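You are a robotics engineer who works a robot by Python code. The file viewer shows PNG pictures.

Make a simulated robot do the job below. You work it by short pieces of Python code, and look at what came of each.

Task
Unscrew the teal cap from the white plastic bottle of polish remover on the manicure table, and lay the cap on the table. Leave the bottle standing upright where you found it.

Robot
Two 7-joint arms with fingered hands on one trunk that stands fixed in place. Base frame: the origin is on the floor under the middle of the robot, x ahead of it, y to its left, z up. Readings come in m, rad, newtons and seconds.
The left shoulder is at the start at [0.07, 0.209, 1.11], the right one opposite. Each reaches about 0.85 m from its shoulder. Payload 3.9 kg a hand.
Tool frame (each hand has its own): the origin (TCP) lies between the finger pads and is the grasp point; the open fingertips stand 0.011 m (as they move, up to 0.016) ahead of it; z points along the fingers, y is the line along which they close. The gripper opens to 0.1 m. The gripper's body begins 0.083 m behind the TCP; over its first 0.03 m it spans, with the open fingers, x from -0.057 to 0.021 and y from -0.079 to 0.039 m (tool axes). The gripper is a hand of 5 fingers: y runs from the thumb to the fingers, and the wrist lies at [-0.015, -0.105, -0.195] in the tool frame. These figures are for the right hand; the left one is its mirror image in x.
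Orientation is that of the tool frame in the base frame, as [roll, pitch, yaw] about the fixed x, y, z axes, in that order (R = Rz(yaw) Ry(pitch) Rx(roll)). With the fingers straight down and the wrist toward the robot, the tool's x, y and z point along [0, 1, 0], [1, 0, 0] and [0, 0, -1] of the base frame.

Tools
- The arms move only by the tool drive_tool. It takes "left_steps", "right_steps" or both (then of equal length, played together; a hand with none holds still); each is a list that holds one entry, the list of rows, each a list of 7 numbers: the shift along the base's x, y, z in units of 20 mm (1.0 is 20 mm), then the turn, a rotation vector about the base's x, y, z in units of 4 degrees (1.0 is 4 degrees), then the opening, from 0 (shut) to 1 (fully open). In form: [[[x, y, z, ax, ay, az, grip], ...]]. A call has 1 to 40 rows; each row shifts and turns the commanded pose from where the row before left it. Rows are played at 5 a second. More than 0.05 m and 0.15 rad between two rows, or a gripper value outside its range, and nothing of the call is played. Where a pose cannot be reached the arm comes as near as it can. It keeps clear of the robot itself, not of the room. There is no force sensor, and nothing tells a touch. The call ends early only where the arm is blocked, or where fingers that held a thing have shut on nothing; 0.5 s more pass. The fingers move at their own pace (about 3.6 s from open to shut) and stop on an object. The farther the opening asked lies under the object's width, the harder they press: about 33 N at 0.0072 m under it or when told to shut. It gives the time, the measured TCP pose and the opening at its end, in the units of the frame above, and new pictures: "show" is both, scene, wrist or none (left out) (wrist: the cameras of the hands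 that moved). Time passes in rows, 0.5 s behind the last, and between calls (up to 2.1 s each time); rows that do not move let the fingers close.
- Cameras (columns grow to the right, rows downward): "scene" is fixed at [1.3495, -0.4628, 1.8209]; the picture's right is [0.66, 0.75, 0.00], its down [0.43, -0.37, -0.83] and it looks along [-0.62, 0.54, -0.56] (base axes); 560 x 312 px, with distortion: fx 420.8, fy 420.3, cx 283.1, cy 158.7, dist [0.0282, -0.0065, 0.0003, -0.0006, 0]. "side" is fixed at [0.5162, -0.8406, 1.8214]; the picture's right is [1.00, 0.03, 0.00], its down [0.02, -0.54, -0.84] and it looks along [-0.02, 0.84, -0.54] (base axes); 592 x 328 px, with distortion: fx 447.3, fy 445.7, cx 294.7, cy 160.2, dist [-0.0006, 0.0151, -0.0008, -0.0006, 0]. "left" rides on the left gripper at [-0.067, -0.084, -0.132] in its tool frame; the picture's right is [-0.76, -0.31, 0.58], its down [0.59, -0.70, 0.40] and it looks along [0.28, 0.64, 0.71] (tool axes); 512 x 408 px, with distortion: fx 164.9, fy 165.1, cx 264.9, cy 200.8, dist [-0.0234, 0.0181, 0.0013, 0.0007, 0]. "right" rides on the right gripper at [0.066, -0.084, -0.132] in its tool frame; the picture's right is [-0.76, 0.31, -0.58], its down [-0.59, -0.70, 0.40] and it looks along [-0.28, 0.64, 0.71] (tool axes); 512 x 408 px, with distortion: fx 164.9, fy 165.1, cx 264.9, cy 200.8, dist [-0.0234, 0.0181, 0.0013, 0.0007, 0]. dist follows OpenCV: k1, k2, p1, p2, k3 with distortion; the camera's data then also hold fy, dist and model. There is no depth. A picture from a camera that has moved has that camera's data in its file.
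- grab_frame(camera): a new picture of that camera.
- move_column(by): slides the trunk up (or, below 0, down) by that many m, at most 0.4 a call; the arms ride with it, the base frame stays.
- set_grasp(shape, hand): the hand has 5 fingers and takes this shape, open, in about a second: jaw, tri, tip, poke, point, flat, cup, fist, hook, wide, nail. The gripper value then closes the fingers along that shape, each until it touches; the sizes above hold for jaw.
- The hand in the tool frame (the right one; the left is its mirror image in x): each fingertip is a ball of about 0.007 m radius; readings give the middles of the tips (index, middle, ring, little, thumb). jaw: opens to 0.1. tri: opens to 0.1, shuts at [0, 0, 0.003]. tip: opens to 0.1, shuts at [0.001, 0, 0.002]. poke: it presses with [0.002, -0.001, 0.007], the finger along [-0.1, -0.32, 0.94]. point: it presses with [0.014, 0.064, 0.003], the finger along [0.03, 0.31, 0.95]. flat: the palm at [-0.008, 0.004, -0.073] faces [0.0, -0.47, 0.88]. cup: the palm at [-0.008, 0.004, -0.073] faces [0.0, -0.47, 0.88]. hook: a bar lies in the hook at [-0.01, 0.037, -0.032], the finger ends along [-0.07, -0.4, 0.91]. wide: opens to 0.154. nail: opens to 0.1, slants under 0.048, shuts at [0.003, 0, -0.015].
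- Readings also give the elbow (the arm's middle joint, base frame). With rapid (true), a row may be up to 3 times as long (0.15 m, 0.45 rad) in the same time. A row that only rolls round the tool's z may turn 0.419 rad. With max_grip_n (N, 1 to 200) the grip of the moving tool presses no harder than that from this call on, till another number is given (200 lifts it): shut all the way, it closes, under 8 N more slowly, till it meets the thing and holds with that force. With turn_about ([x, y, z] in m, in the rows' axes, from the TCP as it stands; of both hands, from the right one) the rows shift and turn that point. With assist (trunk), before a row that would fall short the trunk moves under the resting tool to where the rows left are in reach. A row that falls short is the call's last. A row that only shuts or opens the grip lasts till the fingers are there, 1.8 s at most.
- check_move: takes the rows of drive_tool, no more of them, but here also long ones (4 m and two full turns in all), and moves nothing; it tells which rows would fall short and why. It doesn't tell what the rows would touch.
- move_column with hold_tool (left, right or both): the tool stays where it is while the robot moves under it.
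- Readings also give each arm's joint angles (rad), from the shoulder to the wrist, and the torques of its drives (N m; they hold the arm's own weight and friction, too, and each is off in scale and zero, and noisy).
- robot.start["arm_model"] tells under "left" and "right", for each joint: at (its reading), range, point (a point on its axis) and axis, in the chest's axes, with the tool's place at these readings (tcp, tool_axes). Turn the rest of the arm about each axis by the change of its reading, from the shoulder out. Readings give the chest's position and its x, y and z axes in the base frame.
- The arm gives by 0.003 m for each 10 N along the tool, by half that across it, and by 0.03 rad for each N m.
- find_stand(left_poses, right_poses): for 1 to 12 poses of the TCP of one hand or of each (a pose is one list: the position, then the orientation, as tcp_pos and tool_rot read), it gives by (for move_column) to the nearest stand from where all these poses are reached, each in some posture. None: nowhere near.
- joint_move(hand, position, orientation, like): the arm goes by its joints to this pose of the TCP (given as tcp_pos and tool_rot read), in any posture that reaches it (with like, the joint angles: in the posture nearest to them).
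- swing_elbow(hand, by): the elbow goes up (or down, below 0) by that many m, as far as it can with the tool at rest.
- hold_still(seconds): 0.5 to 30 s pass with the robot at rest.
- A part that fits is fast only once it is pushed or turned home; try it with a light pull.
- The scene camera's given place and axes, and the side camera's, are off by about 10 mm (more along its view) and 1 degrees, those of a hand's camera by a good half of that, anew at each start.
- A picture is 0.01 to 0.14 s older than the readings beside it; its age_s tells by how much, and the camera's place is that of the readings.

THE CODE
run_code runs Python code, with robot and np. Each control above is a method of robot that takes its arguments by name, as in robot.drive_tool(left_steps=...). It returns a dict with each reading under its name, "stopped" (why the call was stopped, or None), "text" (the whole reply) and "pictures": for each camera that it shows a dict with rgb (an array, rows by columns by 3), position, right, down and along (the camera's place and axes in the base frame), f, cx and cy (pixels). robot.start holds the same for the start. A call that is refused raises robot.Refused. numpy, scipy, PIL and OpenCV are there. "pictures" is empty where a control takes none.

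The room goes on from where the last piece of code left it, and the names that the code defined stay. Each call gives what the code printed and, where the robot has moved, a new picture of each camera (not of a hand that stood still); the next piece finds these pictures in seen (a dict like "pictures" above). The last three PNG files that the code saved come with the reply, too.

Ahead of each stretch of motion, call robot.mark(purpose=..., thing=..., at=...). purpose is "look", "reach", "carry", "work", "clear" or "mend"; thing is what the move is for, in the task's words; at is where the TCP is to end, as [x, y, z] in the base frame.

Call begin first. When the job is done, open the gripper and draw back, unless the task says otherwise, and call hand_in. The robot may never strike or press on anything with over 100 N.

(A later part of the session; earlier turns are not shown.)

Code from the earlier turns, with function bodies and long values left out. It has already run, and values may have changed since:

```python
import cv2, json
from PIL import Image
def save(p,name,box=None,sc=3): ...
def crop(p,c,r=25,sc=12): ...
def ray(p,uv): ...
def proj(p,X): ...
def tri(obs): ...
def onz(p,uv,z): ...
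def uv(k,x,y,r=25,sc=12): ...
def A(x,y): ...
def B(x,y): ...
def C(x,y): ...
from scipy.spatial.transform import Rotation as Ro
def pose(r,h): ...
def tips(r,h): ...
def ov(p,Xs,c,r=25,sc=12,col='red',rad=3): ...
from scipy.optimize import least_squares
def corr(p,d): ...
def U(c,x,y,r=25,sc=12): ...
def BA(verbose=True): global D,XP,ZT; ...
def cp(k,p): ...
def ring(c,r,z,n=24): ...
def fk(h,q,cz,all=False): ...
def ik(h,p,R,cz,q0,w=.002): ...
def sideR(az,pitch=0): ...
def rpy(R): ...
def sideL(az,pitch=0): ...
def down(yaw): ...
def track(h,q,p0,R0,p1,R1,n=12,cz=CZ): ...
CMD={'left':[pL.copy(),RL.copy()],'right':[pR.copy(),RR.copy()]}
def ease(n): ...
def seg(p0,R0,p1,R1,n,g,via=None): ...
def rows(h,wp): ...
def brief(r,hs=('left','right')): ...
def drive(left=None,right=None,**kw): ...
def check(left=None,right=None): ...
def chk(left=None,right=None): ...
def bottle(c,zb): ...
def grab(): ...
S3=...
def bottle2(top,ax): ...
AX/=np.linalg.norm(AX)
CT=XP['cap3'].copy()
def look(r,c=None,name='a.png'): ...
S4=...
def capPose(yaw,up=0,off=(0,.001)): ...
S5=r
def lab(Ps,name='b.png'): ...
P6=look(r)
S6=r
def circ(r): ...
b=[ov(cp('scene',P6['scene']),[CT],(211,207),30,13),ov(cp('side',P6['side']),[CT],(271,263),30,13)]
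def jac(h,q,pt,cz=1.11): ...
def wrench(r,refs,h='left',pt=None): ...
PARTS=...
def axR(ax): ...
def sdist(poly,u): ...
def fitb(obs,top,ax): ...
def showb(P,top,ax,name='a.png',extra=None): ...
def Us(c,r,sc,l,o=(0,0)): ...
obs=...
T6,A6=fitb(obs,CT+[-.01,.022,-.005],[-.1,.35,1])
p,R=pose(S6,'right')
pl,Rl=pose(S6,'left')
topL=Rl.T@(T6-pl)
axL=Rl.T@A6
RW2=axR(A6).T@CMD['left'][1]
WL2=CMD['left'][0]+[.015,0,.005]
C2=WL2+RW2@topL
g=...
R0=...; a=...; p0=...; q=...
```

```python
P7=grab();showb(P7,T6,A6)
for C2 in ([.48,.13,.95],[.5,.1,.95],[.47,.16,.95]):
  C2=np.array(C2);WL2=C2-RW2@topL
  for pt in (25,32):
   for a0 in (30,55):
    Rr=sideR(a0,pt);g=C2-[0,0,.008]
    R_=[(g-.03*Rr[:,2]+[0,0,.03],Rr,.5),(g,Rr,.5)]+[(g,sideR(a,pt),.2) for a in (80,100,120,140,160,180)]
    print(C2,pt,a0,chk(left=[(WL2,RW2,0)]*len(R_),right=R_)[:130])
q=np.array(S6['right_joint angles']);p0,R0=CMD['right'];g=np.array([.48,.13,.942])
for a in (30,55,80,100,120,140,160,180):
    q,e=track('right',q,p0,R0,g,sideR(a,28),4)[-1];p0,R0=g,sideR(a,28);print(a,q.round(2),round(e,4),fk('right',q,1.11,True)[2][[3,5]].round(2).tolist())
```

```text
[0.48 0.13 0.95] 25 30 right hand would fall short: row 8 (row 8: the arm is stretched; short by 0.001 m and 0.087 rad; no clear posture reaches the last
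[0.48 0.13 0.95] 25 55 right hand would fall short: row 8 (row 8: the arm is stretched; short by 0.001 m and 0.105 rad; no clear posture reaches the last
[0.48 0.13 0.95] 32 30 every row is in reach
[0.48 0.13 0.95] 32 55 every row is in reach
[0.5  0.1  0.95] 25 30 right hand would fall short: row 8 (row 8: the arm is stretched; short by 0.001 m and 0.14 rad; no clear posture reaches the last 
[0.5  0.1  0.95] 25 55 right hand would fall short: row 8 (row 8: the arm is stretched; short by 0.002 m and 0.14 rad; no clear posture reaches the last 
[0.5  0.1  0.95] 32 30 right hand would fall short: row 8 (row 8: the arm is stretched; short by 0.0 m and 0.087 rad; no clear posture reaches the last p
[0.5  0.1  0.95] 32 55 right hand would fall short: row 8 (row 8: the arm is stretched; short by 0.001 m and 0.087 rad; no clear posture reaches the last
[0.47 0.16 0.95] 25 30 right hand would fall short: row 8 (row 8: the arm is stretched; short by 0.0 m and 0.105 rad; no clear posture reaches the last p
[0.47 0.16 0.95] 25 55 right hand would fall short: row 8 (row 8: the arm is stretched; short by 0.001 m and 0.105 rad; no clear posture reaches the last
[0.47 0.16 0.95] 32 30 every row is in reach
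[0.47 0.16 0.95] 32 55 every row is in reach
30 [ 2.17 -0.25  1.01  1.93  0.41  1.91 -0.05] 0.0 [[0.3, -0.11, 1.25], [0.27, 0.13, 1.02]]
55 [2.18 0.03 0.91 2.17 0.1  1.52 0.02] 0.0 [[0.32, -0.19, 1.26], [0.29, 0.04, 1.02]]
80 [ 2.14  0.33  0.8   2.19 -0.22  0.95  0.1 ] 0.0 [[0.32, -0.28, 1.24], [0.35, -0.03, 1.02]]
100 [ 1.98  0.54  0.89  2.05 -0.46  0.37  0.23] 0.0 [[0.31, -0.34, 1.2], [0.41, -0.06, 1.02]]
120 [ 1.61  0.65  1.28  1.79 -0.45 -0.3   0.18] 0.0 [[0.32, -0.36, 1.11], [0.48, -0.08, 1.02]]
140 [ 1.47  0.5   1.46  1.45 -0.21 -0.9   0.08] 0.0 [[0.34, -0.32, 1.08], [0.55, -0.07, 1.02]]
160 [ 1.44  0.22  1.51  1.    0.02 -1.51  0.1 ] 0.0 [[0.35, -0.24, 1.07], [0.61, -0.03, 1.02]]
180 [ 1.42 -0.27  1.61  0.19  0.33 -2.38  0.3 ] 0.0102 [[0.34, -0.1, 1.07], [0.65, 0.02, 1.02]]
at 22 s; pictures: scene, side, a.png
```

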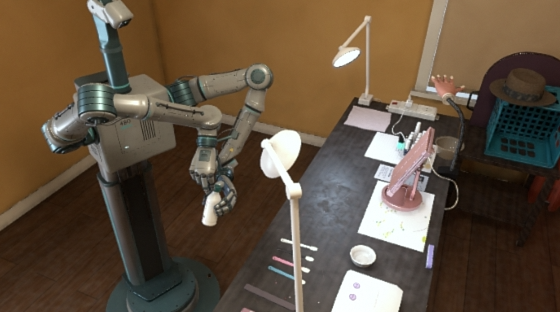

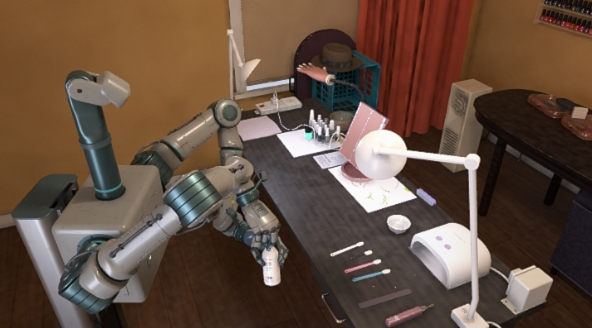

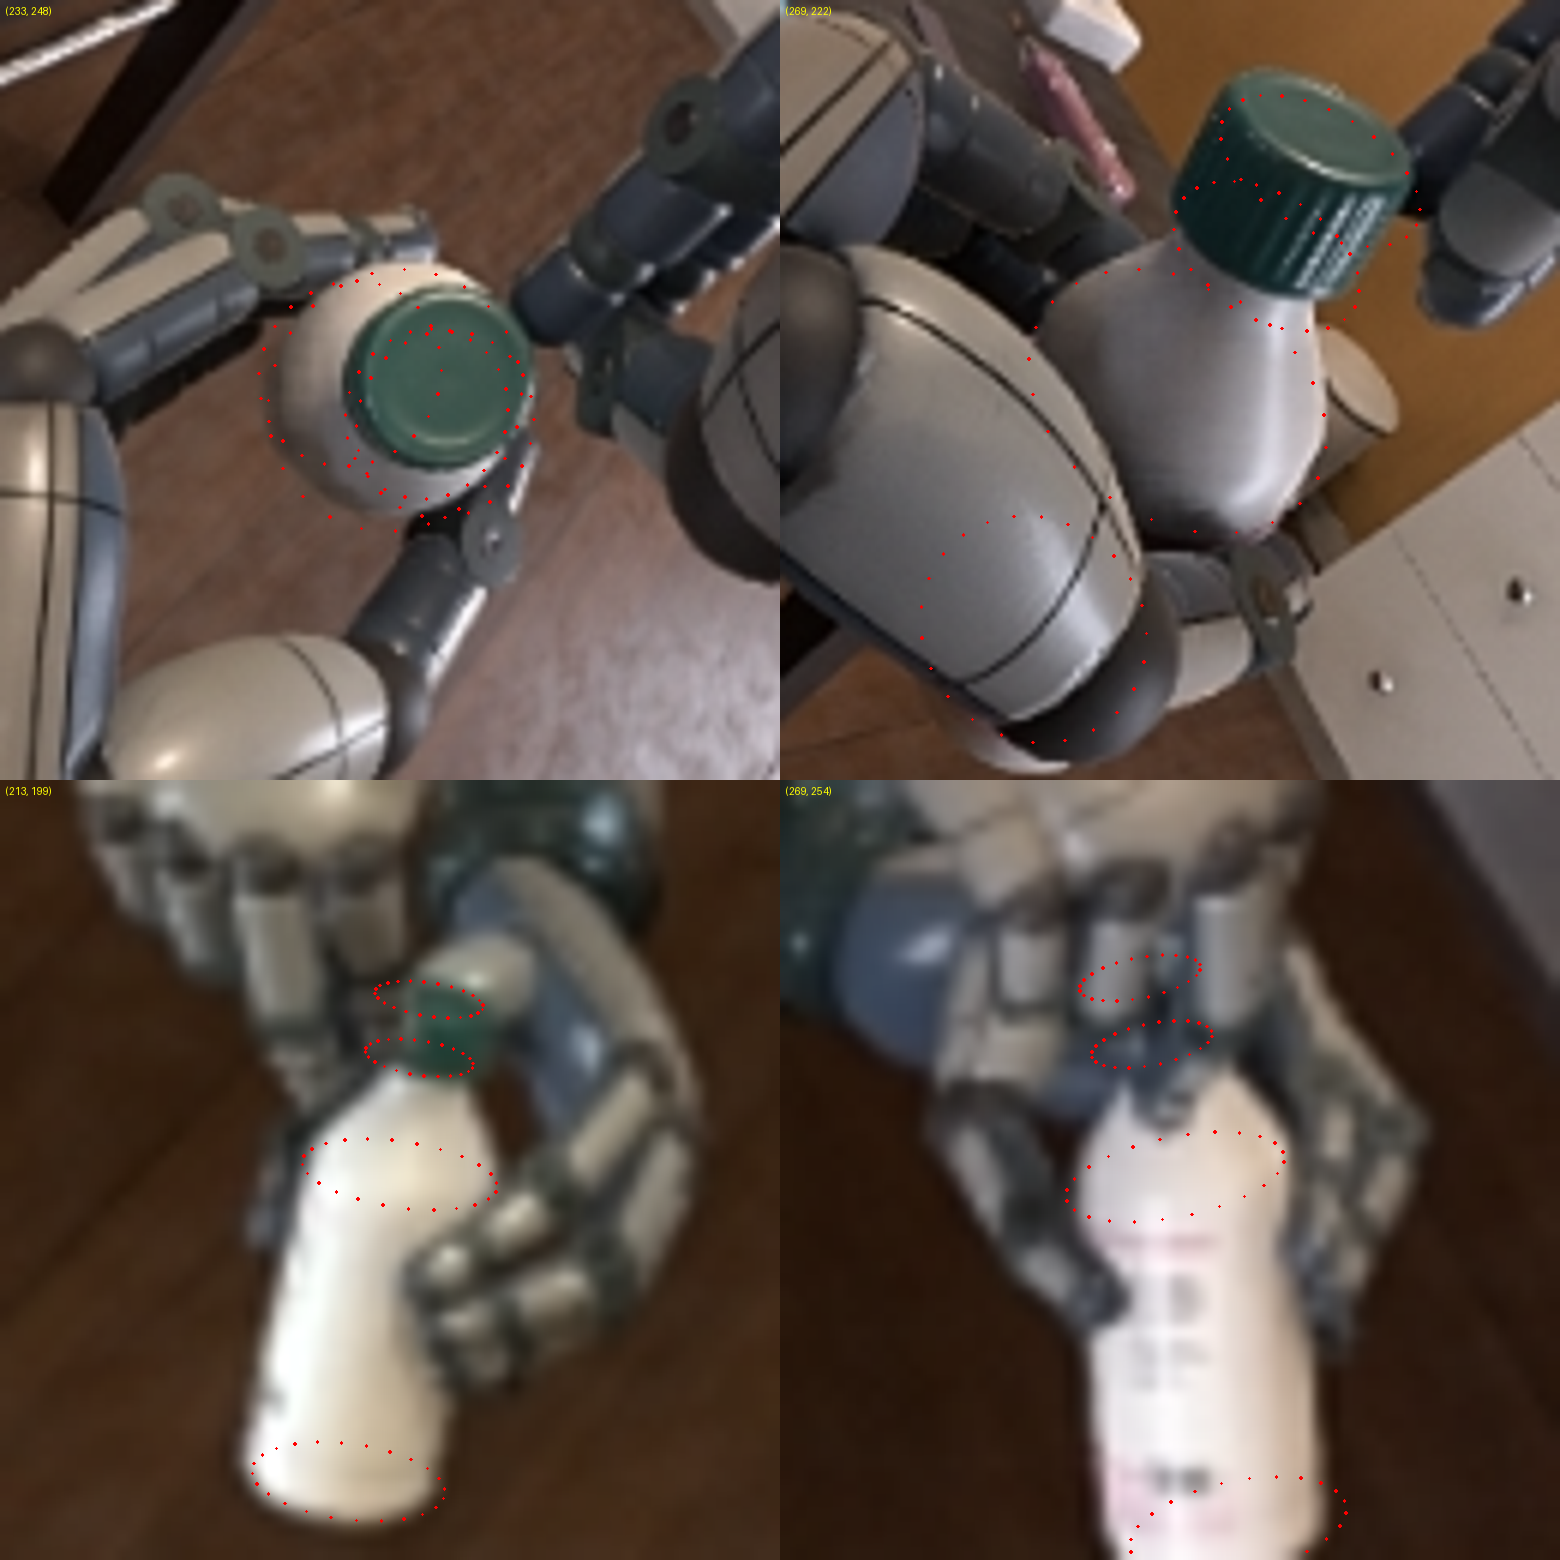

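```python
C2=np.array([.48,.13,.95])
RW2=sideL(-75,28);WL2=C2-RW2@np.array([-.054,-.001,-.041])
PT=28;Rr=sideR(60,PT);PP=C2-[0,0,.008]-.065*Rr[:,2]+[0,0,.005]
robot.mark(purpose='mend',thing='teal cap',at=PP.tolist())
n=13;p0,R0=CMD['right']
wr=seg(p0,R0,PP,Rr,n,0,via=[p0+[-.005,-.03,.035]])
wr=[(p,R,0 if i<3 else .6) for i,(p,R,g) in enumerate(wr)]
wl=[(*CMD['left'],0)]*2+seg(*CMD['left'],WL2,RW2,n-2,0)
for (p,R,_),(pl_,Rl_,_) in zip(wr,wl): print((R.T@(pl_+Rl_@topL-p)).round(3),end=' ')
t=chk(left=wl,right=wr);print(t)
if 'every row' in t:
    r=drive(left=wl,right=wr,max_grip_n=30)
    r=robot.set_grasp(shape='tip',hand='right');brief(r);S8=r;P8=grab()
    pl,Rl=pose(r,'left');showb(P8,pl+Rl@topL,Rl@axL,extra=tips(r,'right'))
```

```text
[ 0.016 -0.024  0.005] [ 0.018 -0.026  0.009] [ 0.022 -0.027  0.017] [ 0.025 -0.027  0.026] [ 0.028 -0.026  0.035] [ 0.03  -0.023  0.043] [ 0.028 -0.02   0.051] [ 0.025 -0.017  0.057] [ 0.02  -0.014  0.062] [ 0.014 -0.012  0.064] [ 0.008 -0.01   0.065] [ 0.004 -0.009  0.064] [ 0.003 -0.008  0.064] every row is in reach
t 25.5 stopped None chest [0.0008, 0.0005, 1.1108]
left [0.4812, 0.1203, 0.8826] [3.141, 1.08, 1.831] gap 0.0317 
  q [2.435, 0.595, -0.051, 2.321, -1.183, 0.988, 0.738] tau [11.88, -3.39, 4.02, -0.77, -0.29, 1.03, -0.1] 
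  tips [[-0.0059, 0.0193, 0.0025], [0.0124, 0.0224, 0.0031], [0.028, 0.0219, 0.0007], [0.0417, 0.0232, -0.0106], [-0.0018, -0.0271, 0.0022]]
  err mm [-2.6  0.5 -0.5] deg [ 0.1  0.  -0.1]
right [0.4534, 0.0798, 0.9773] [3.14, -1.079, 1.048] gap 0.0988 
  q [2.169, 0.394, 0.958, 2.423, -0.028, 1.504, -0.183] tau [10.74, 1.13, 5.49, -1.58, -0.92, 0.14, 0.02] 
  tips [[0.0013, 0.0552, 0.0002], [-0.0087, -0.0089, -0.0265], [-0.023, -0.0173, -0.0408], [-0.0325, -0.0167, -0.05], [-0.0001, -0.0582, 0.003]]
  err mm [ 2.1 -0.5 -0.2] deg [-0.2  0.1 -0. ]
at 26 s; pictures: scene, right, left, side, a.png
```

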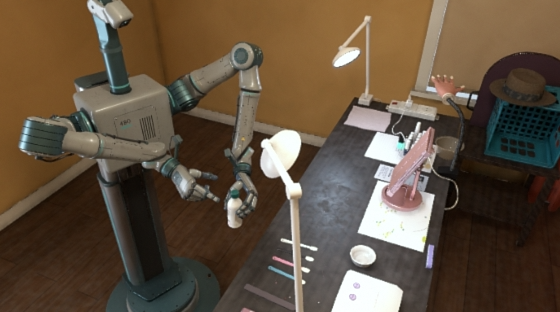

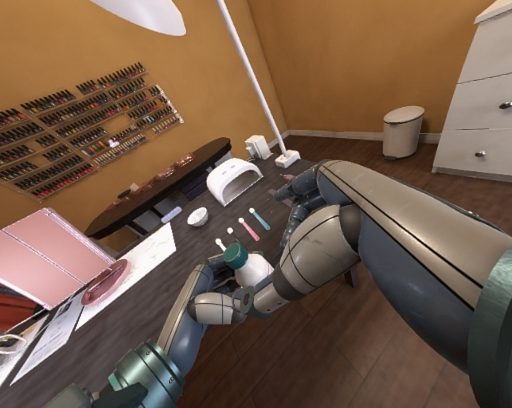

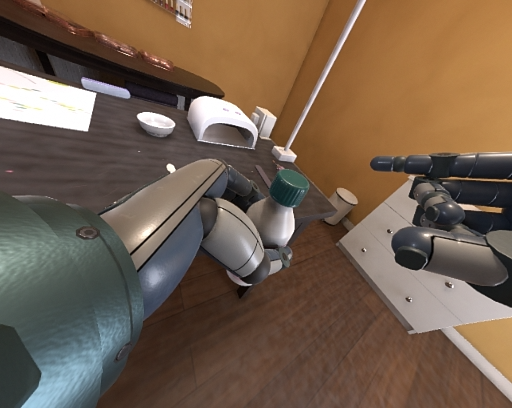

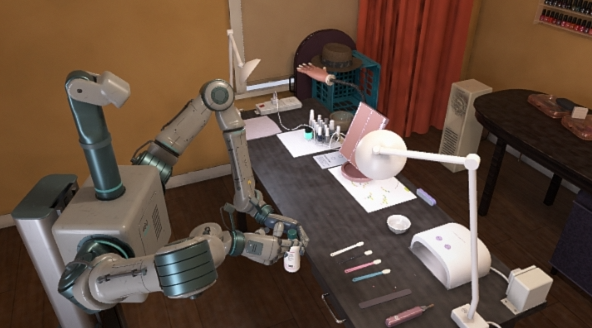

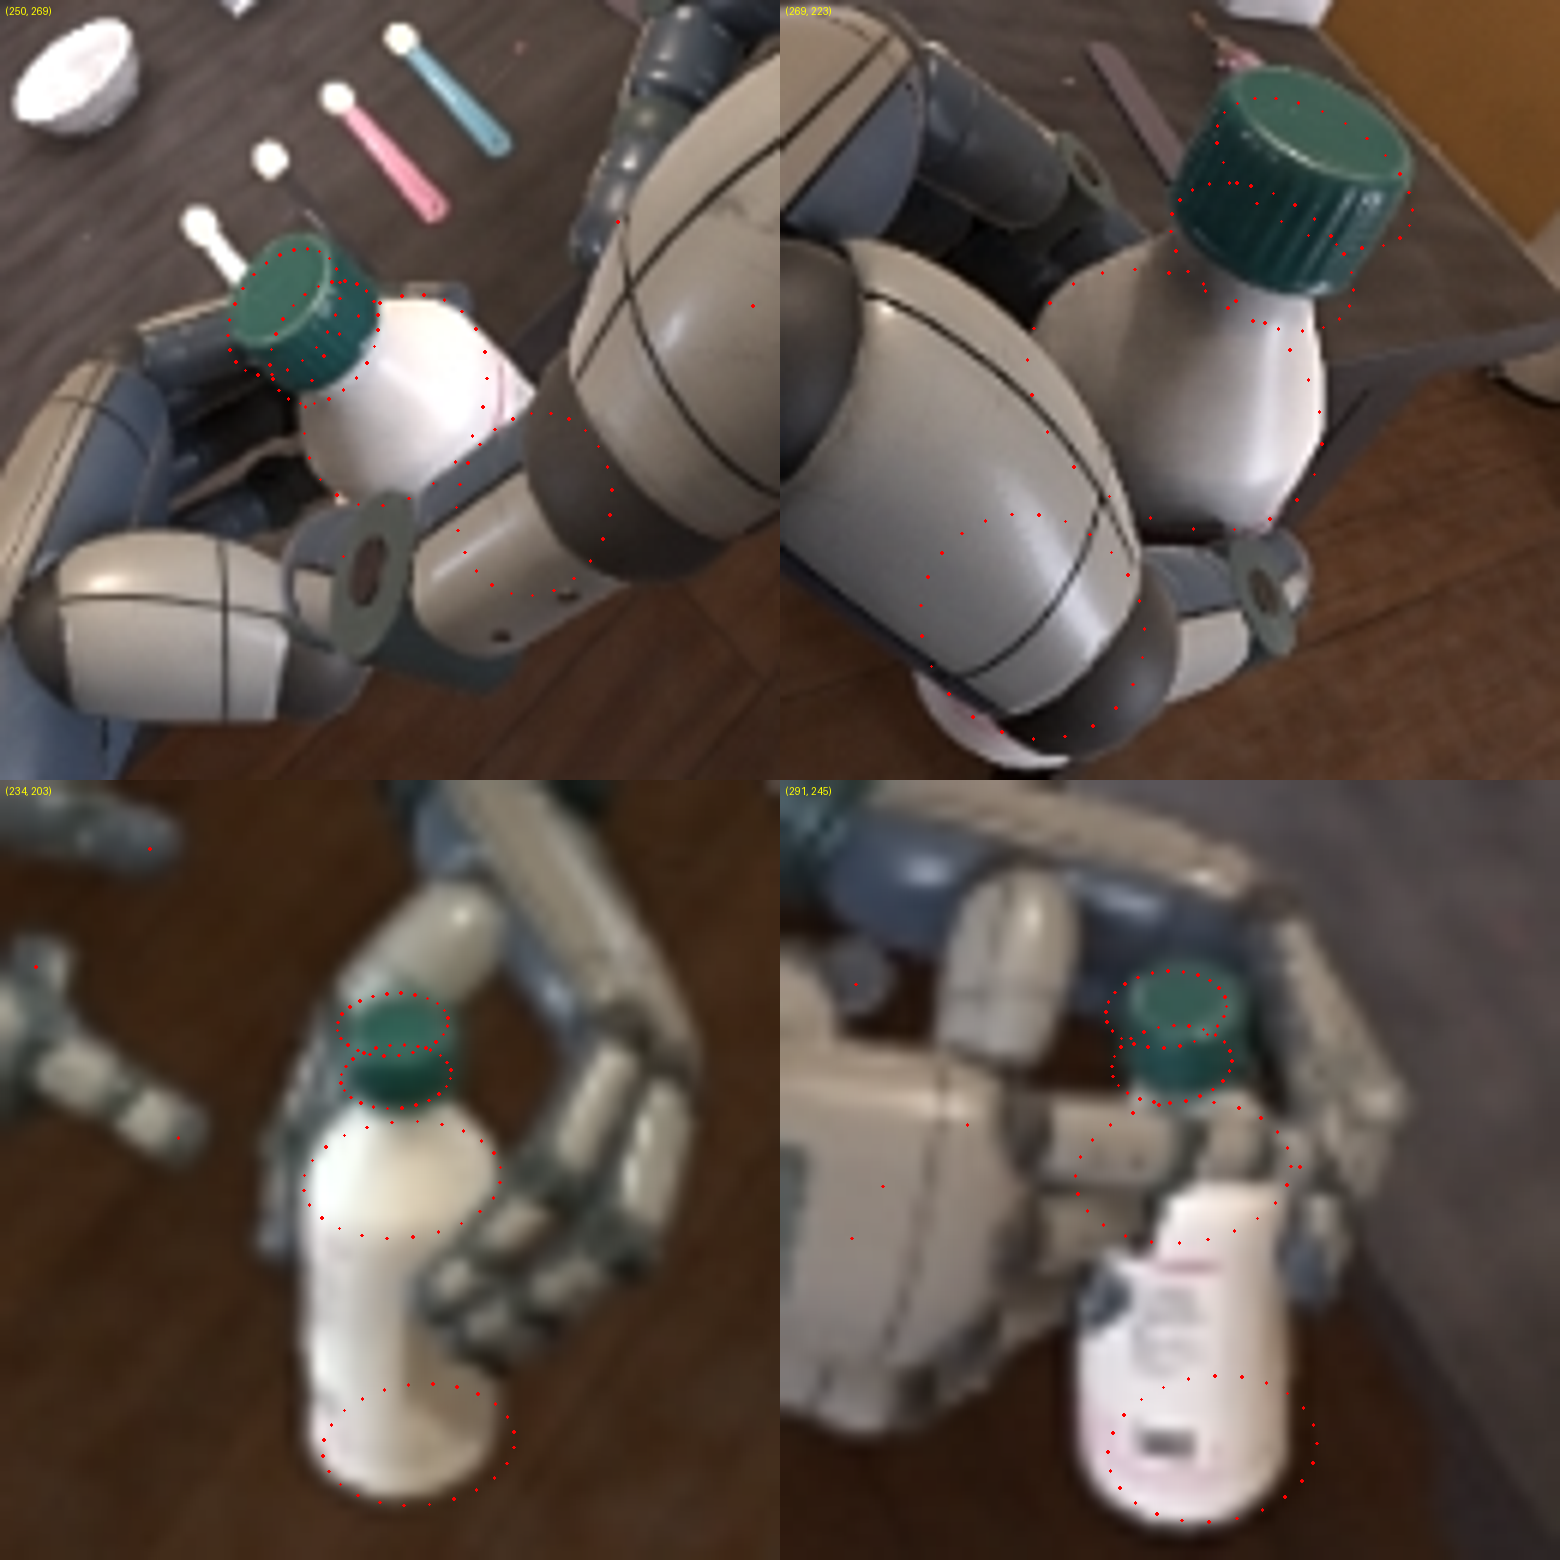

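```python
def mkobs(P,cs_,right=(),left=(),leftb=(),rightb=(),scene=(),side=(),scenec=(),sidec=()):
    o=[]
    for k,c,rr,sc,off,n,l,s in(('right',cs_[0],65,6,(0,0),'cap',right,.5),('right',cs_[0],65,6,(0,0),'body',rightb,.9),('left',cs_[1],65,6,(780,0),'cap',left,.6),('left',cs_[1],65,6,(780,0),'body',leftb,1),
        ('scene',cs_[2],30,13,(0,780),'body',scene,.5),('side',cs_[3],30,13,(780,780),'body',side,.5),('scene',cs_[2],30,13,(0,780),'cap',scenec,.6),('side',cs_[3],30,13,(780,780),'cap',sidec,.6)):
        if len(l): o.append((cp(k,P[k]),n,Us(c,rr,sc,l,off),s))
    return o
obs=mkobs(P8,[(250,269),(269,223),(234,203),(291,245)],right=[(230,325),(255,262),(310,232),(350,265),(380,308),(355,362),(305,394),(262,368)],
 left=[(1170,200),(1197,130),(1260,66),(1345,90),(1413,160),(1382,230),(1310,296),(1220,265)],leftb=[(917,682),(955,737),(1030,769),(1327,400),(1060,287)],rightb=[(520,375),(420,297),(300,430)],
 scene=[(301,1220),(302,1320),(308,1430),(400,1500),(470,1478),(496,1410)],side=[(1079,1360),(1080,1450),(1115,1505),(1185,1527),(1255,1505),(1289,1440),(1287,1340)])
T8,A8=fitb(obs,C2,[0,0,1]);showb(P8,T8,A8)
pl,Rl=pose(S8,'left');topL=Rl.T@(T8-pl);axL=Rl.T@A8;print(topL,axL)
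pr,Rr_=pose(S8,'right')
# where cap and neck would sit in the right hand
up=Rr_.T@np.array([0,0,1.]);cc=pr+Rr_@np.array([0,0,.001])
M=np.vstack([ring(cc,.0135,cc[2]+.008),ring(cc,.0135,cc[2]-.009),ring(cc,.0236,cc[2]-.034),tips(S8,'right')])
Image.fromarray(np.hstack([ov(cp('scene',P8['scene']),M,proj(cp('scene',P8['scene']),cc)[0],30,13,rad=1.5),ov(cp('left',P8['left']),M,proj(cp('left',P8['left']),cc)[0],78,5,rad=1.5),ov(cp('right',P8['right']),M,proj(cp('right',P8['right']),cc)[0],78,5,rad=1.5)])).save('b.png')
```

```text
top [0.475  0.1347 0.9512] ax [0.0174 0.0484 0.9987] tilt 2.9 rms 1.25
[-0.0532 -0.0022 -0.046 ] [-0.8608  0.0296 -0.508 ]
at 26 s; pictures: a.png
```

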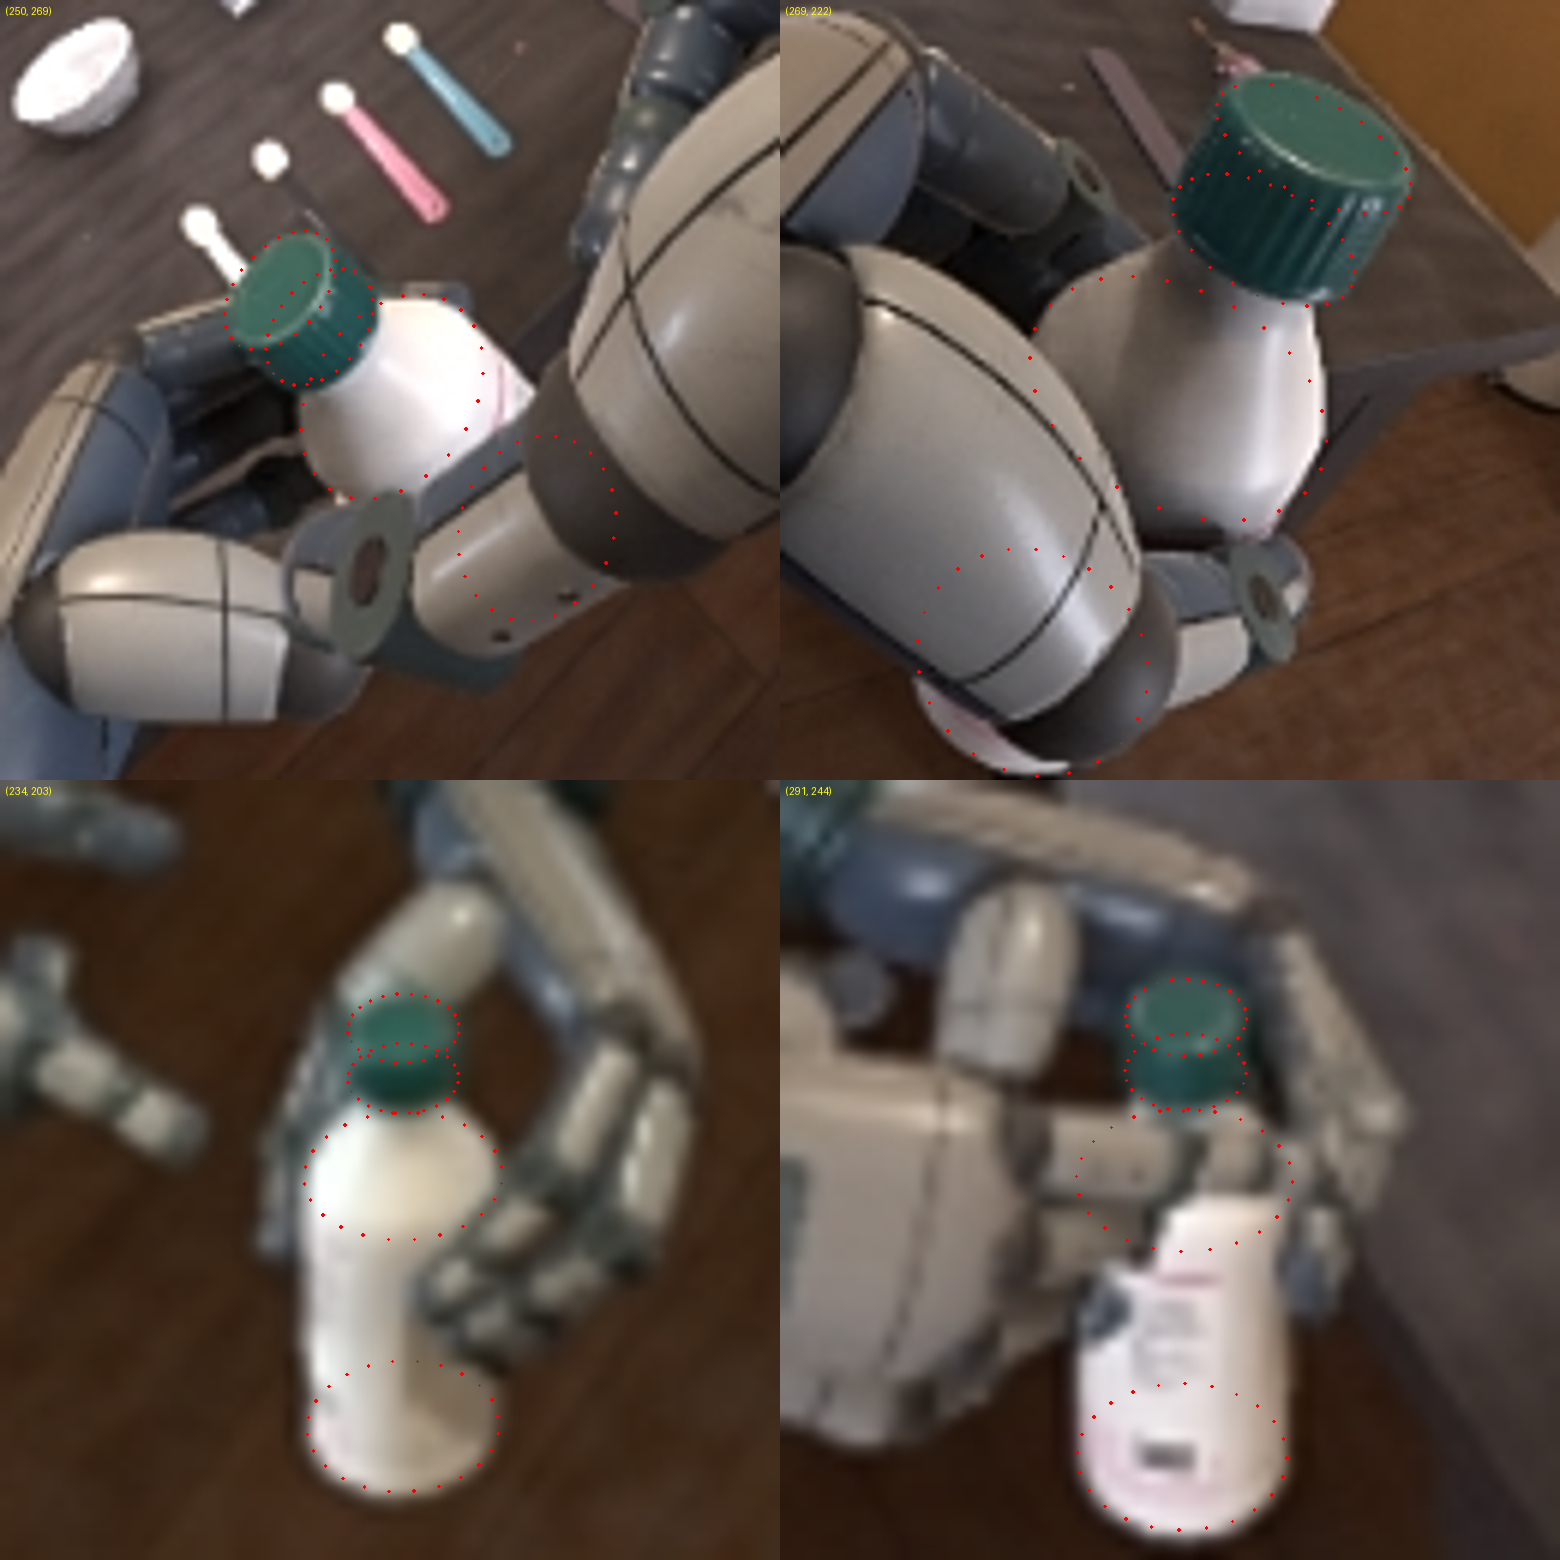

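```python
CT=T8+[-.0003,-.0003,-.0005];AX=A8.copy();RT=axR(AX)
def sp(az,up=0,off=(.0006,0,.002)):
    R=RT@sideR(az,PT);return CT+AX*(up-.0085)-R@np.array(off),R
p,R=sp(68)
robot.mark(purpose='reach',thing='teal cap',at=p.tolist())
p0,R0=CMD['right']
ss=np.array([.02,.06,.12,.2,.31,.45,.6,.75,.87,.96,1])
rv=Ro.from_matrix(R@R0.T).as_rotvec()
wr=[(p0+(p-p0)*s,Ro.from_rotvec(rv*s).as_matrix()@R0,.42) for s in ss]
t=chk(right=wr+[(*sp(a),0) for a in(90,110,130,150)]);print(t)
def look(r,name='a.png'):
    P=grab()
    M=np.vstack([CT+PARTS['cap'][48::6]@axR(AX).T,tips(r,'right')[[0,4]]]);c=CT-.02*AX
    a=[ov(cp(k,P[k]),M,proj(cp(k,P[k]),cc)[0],*z,rad=1.3) for k,z,cc in(('right',(60,6),c),('left',(60,6),c),('scene',(36,10),c-.02*AX),('side',(36,10),c-.02*AX))]
    Image.fromarray(np.vstack([np.hstack(a[:2]),np.hstack(a[2:])])).save(name);return P
if 'every row' in t:
    r=drive(right=wr);brief(r);P9=look(r);S9=r
```

```text
every row is in reach
t 28.1 stopped None chest [0.0007, 0.0007, 1.1108]
left [0.4811, 0.1204, 0.8826] [3.141, 1.08, 1.831] gap 0.0308 
  q [2.435, 0.595, -0.051, 2.321, -1.183, 0.988, 0.738] tau [11.62, -3.53, 3.89, -1.08, -0.38, 1.02, -0.1] 
  tips [[-0.0059, 0.0193, 0.0025], [0.0124, 0.0224, 0.0031], [0.0269, 0.0233, 0.0016], [0.0417, 0.0232, -0.0106], [-0.0003, -0.0273, 0.0031]]
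  err mm [-2.7  0.6 -0.5] deg [ 0.1  0.  -0.1]
right [0.4755, 0.1343, 0.9431] [3.133, -1.035, 1.194] gap 0.04 
  q [2.04, 0.283, 0.962, 2.217, -0.037, 1.306, -0.194] tau [11.75, 1.92, 6.54, -1.72, -0.86, 0.1, 0.09] 
  tips [[0.0003, 0.028, 0.0032], [-0.0078, -0.0117, -0.0325], [-0.0235, -0.0151, -0.0411], [-0.0325, -0.0167, -0.05], [-0.0003, -0.0288, 0.0031]]
  err mm [1.7 2.2 0.4] deg [ 0.2 -0.2 -0. ]
at 28 s; pictures: scene, right, side, a.png
```

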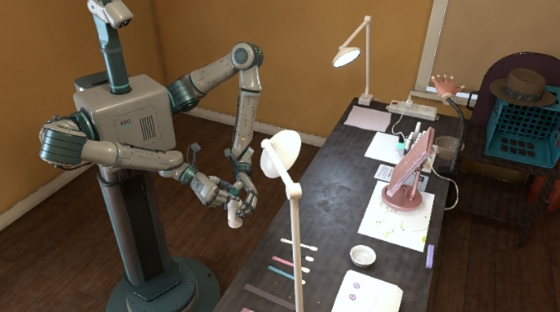

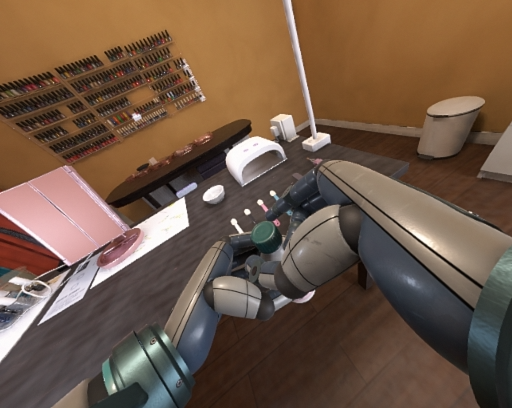

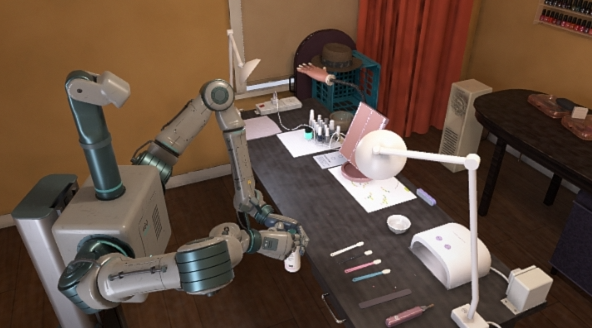

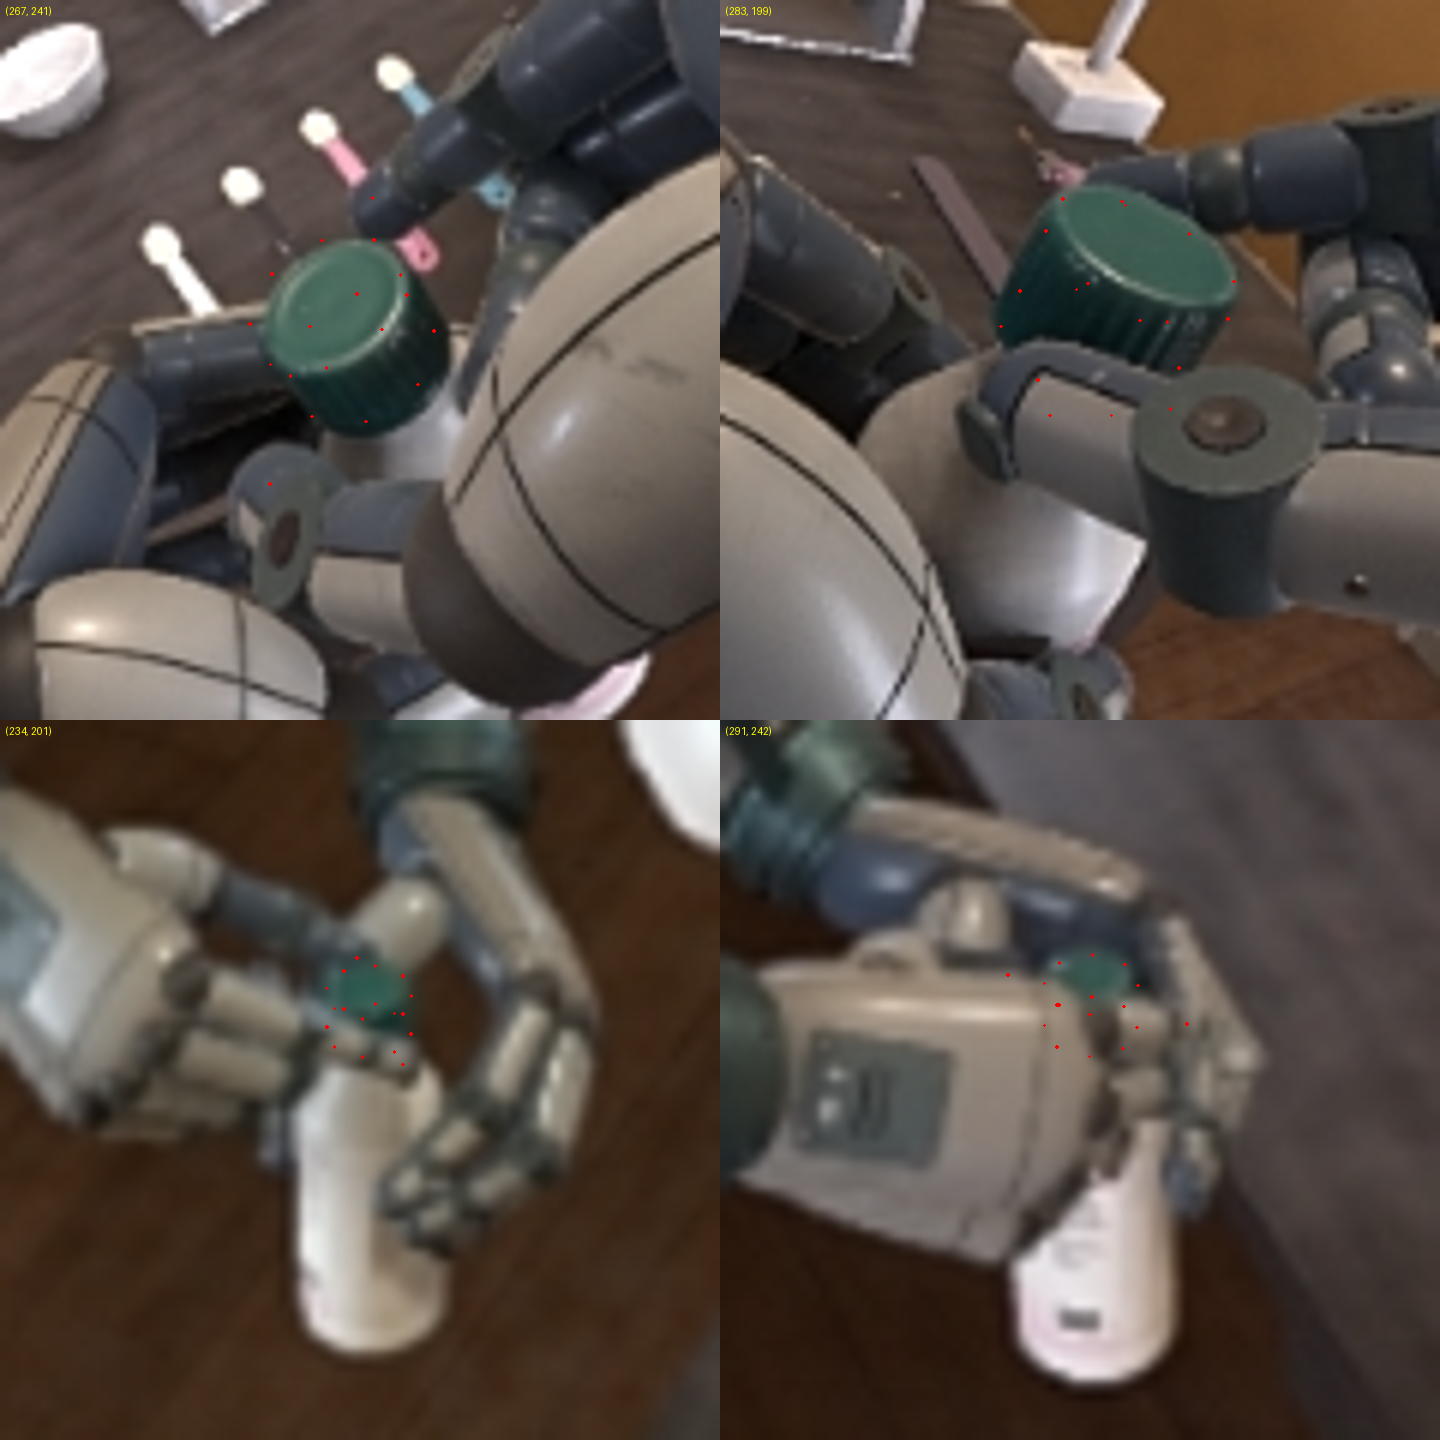

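```python
def capin(r,P,cr,ur,cl,ul):
    X,e=tri([(cp('right',P['right']),U(cr,*ur,60,6)),(cp('left',P['left']),U(cl,ul[0]-720,ul[1],60,6))])
    p,R=pose(r,'right');mid=X-.0085*AX
    f=np.cross(AX,R[:,1]);d=mid-tips(r,'right')[[0,4]].mean(0)
    print('top',X,e,'mid in tool',R.T@(mid-p),'from tips: fwd,side,up',np.array([d@f,d@R[:,1],d@AX]));return X
X9=capin(S9,P9,(267,241),(336,308),(283,199),(1146,245));print(CT)
# real fingertip balls seen by both hand cameras
for n,ur,ul,i in(('index',(384,206),(1115,190),0),('thumb',(281,497),(1045,400),4)):
    X,e=tri([(cp('right',P9['right']),U((267,241),*ur,60,6)),(cp('left',P9['left']),U((283,199),ul[0]-720,ul[1],60,6))])
    p,R=pose(S9,'right');print(n,R.T@(X-p),e,S9['right_fingertips'][i])
```

```text
top [0.4745 0.1336 0.9496] [array([-1.3, -1.4]), array([0.4, 2.4])] mid in tool [-0.0025 -0.0006 -0.0002] from tips: fwd,side,up [-0.0042 -0.0002 -0.0006]
[0.4747 0.1344 0.9507]
index [-0.0006  0.0298  0.0047] [array([-1.6, -1.6]), array([0.5, 2.8])] [0.0003, 0.028, 0.0032]
thumb [-0.0009 -0.0287  0.0033] [array([-1.4, -2. ]), array([0.6, 3.2])] [-0.0003, -0.0288, 0.0031]
at 28 s; pictures: none, as the robot has not moved
```

```python
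CT=X9.copy()
robot.mark(purpose='reach',thing='teal cap',at=sp(68)[0].tolist())
p,R=sp(68,off=(.001,0,.0032))
r=drive(right=[(p,R,.36),(p,R,0),(p,R,0)],max_grip_n=33);brief(r);P10=look(r);S10=r
```

```text
t 29.9 stopped None chest [0.0007, 0.0005, 1.1108]
left [0.4813, 0.1203, 0.8825] [3.141, 1.08, 1.831] gap 0.031 
  q [2.435, 0.593, -0.051, 2.321, -1.18, 0.988, 0.738] tau [11.71, -4.1, 3.93, -1.07, -0.39, 0.98, -0.13] 
  tips [[-0.0059, 0.0193, 0.0025], [0.0124, 0.0224, 0.0031], [0.0269, 0.0233, 0.0016], [0.0417, 0.0232, -0.0106], [-0.0003, -0.0273, 0.0031]]
  err mm [-2.5  0.5 -0.6] deg [ 0.1  0.  -0.1]
right [0.474, 0.1301, 0.941] [3.136, -1.034, 1.19] gap 0.0192 
  q [2.04, 0.288, 0.956, 2.222, -0.044, 1.307, -0.192] tau [12.32, 1.84, 6.09, -1.82, -0.88, 0.23, 0.02] 
  tips [[0.0002, 0.0172, 0.0031], [-0.0085, -0.0151, -0.0418], [-0.0231, -0.0194, -0.0504], [-0.0311, -0.0182, -0.0594], [-0.0005, -0.018, 0.0021]]
  err mm [ 0.8 -0.  -0.9] deg [ 0.2 -0.1 -0.1]
at 30 s; pictures: scene, right, side, a.png
```

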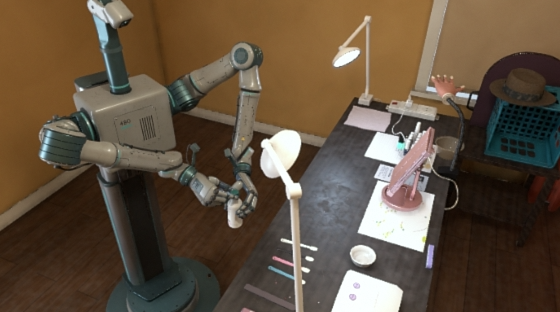

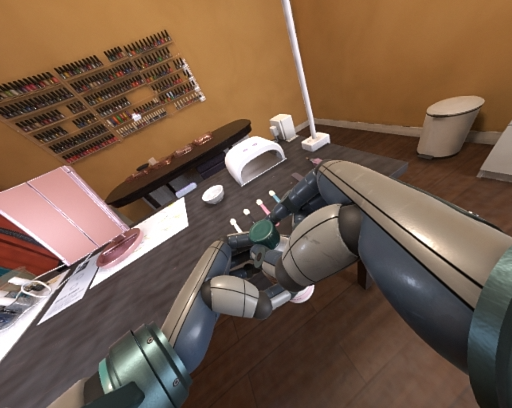

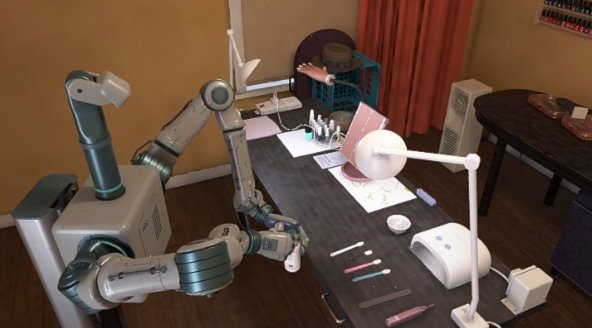

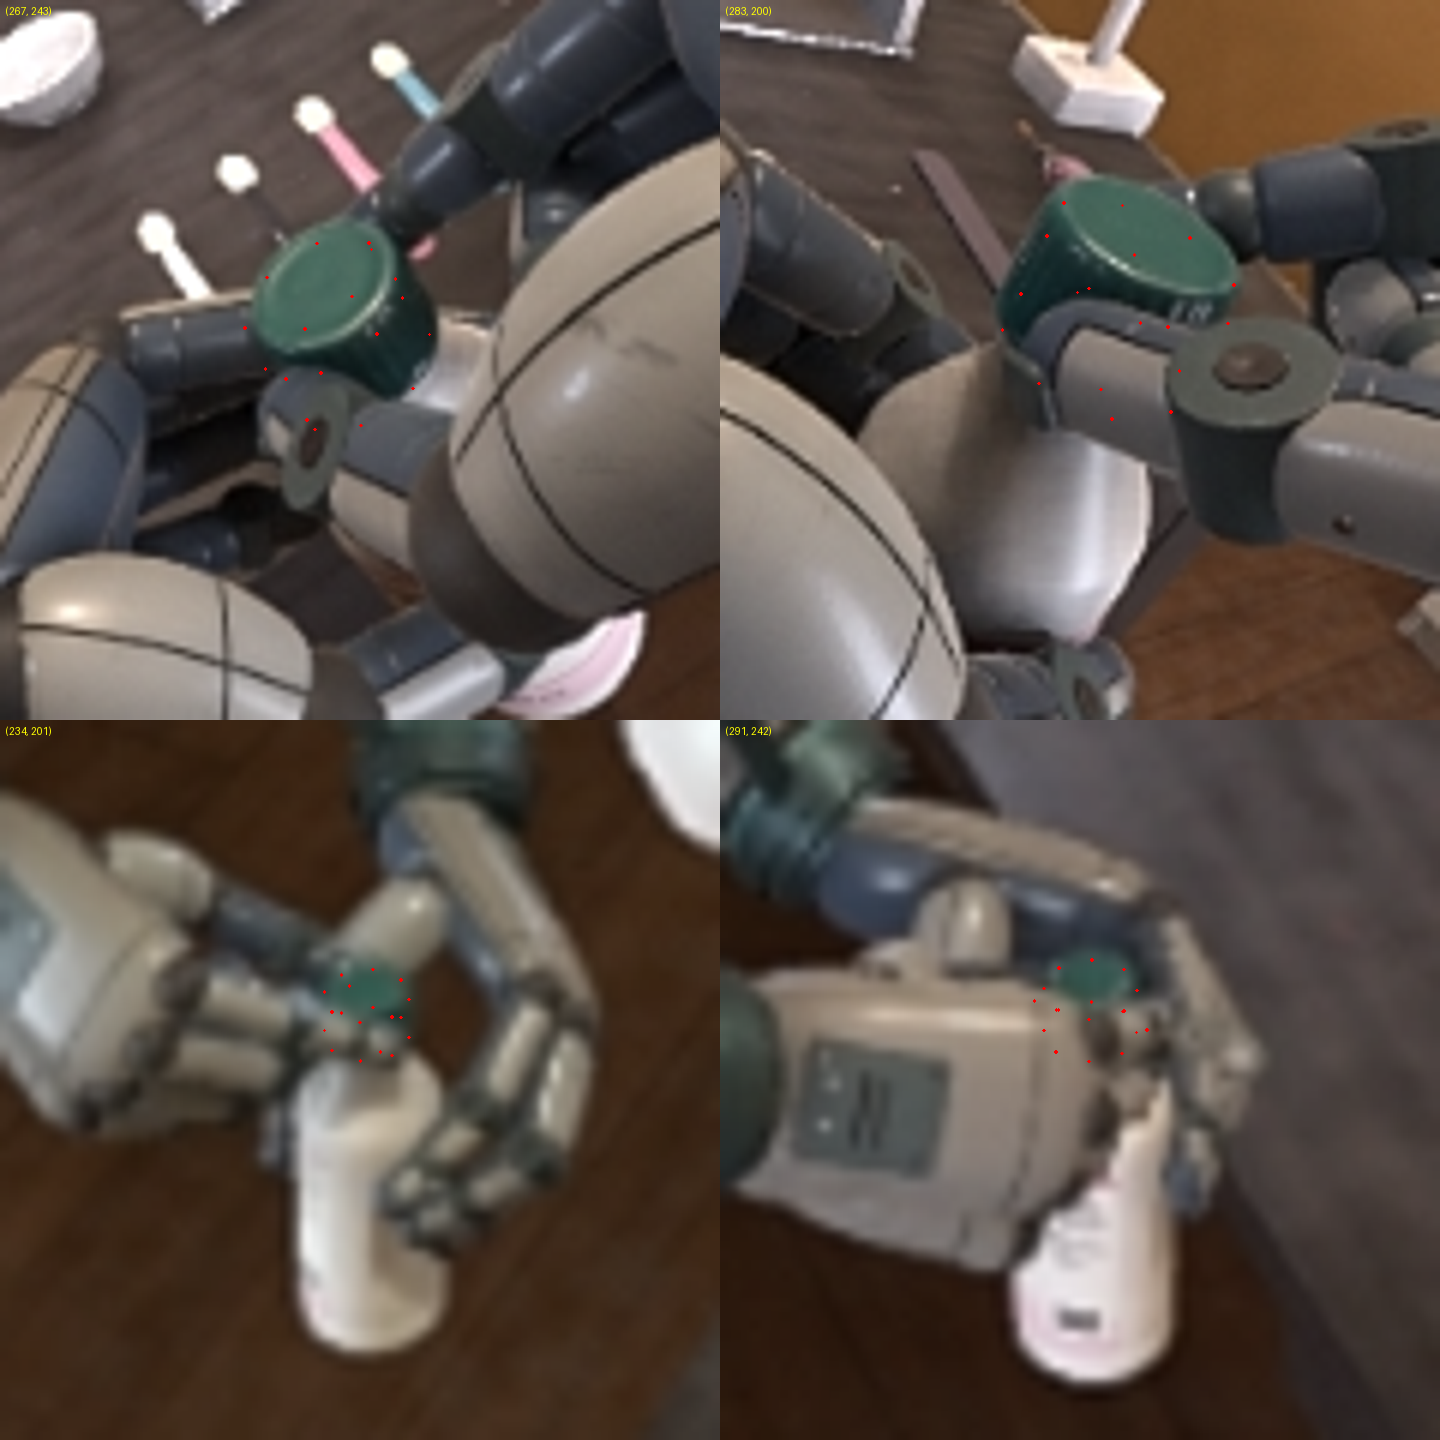

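```python
OFF=(.001,0,.0028)
robot.mark(purpose='work',thing='teal cap',at=sp(93)[0].tolist())
wr=[(*sp(68+25*s,.0008*s,OFF),0) for s in ease(6)]
r=drive(right=wr);brief(r);P11=look(r);S11=r
def lab(Ps,name='b.png'):
    def g(x): return (255*(x/255.)**.6).astype(np.uint8)
    Image.fromarray(np.vstack([np.hstack([crop(P['side'],(291,257),20,12) for P in Ps]),np.hstack([g(crop(P['left'],(287,192),30,8)) for P in Ps]),np.hstack([g(crop(P['right'],(265,236),24,10)) for P in Ps])])).save(name)
lab([P9,P10,P11])
```

```text
t 31.6 stopped None chest [0.0008, 0.0004, 1.1108]
left [0.4811, 0.12, 0.8825] [3.135, 1.078, 1.825] gap 0.031 
  q [2.435, 0.593, -0.051, 2.323, -1.178, 0.988, 0.737] tau [11.74, -3.86, 3.77, -1.56, -0.22, 1.14, -0.05] 
  tips [[-0.0059, 0.0193, 0.0025], [0.0124, 0.0224, 0.0031], [0.0274, 0.0217, 0.0], [0.0417, 0.0232, -0.0106], [-0.0006, -0.0268, 0.0039]]
  err mm [-2.7  0.2 -0.6] deg [ 0.3 -0.1 -0.1]
right [0.4741, 0.1289, 0.9424] [-3.102, -1.037, 1.585] gap 0.0189 
  q [1.983, 0.546, 0.932, 2.135, -0.11, 0.564, -0.148] tau [13.02, 0.1, 6.68, -0.62, -0.43, 0.13, -0.02] 
  tips [[0.0004, 0.0182, 0.0045], [-0.0079, -0.0156, -0.0488], [-0.0228, -0.0191, -0.0547], [-0.0319, -0.0165, -0.0636], [0.0008, -0.0152, 0.0013]]
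  err mm [-0.5 -1.4 -0. ] deg [ 0.2  0.  -0.2]
at 32 s; pictures: scene, right, side, a.png, b.png
```

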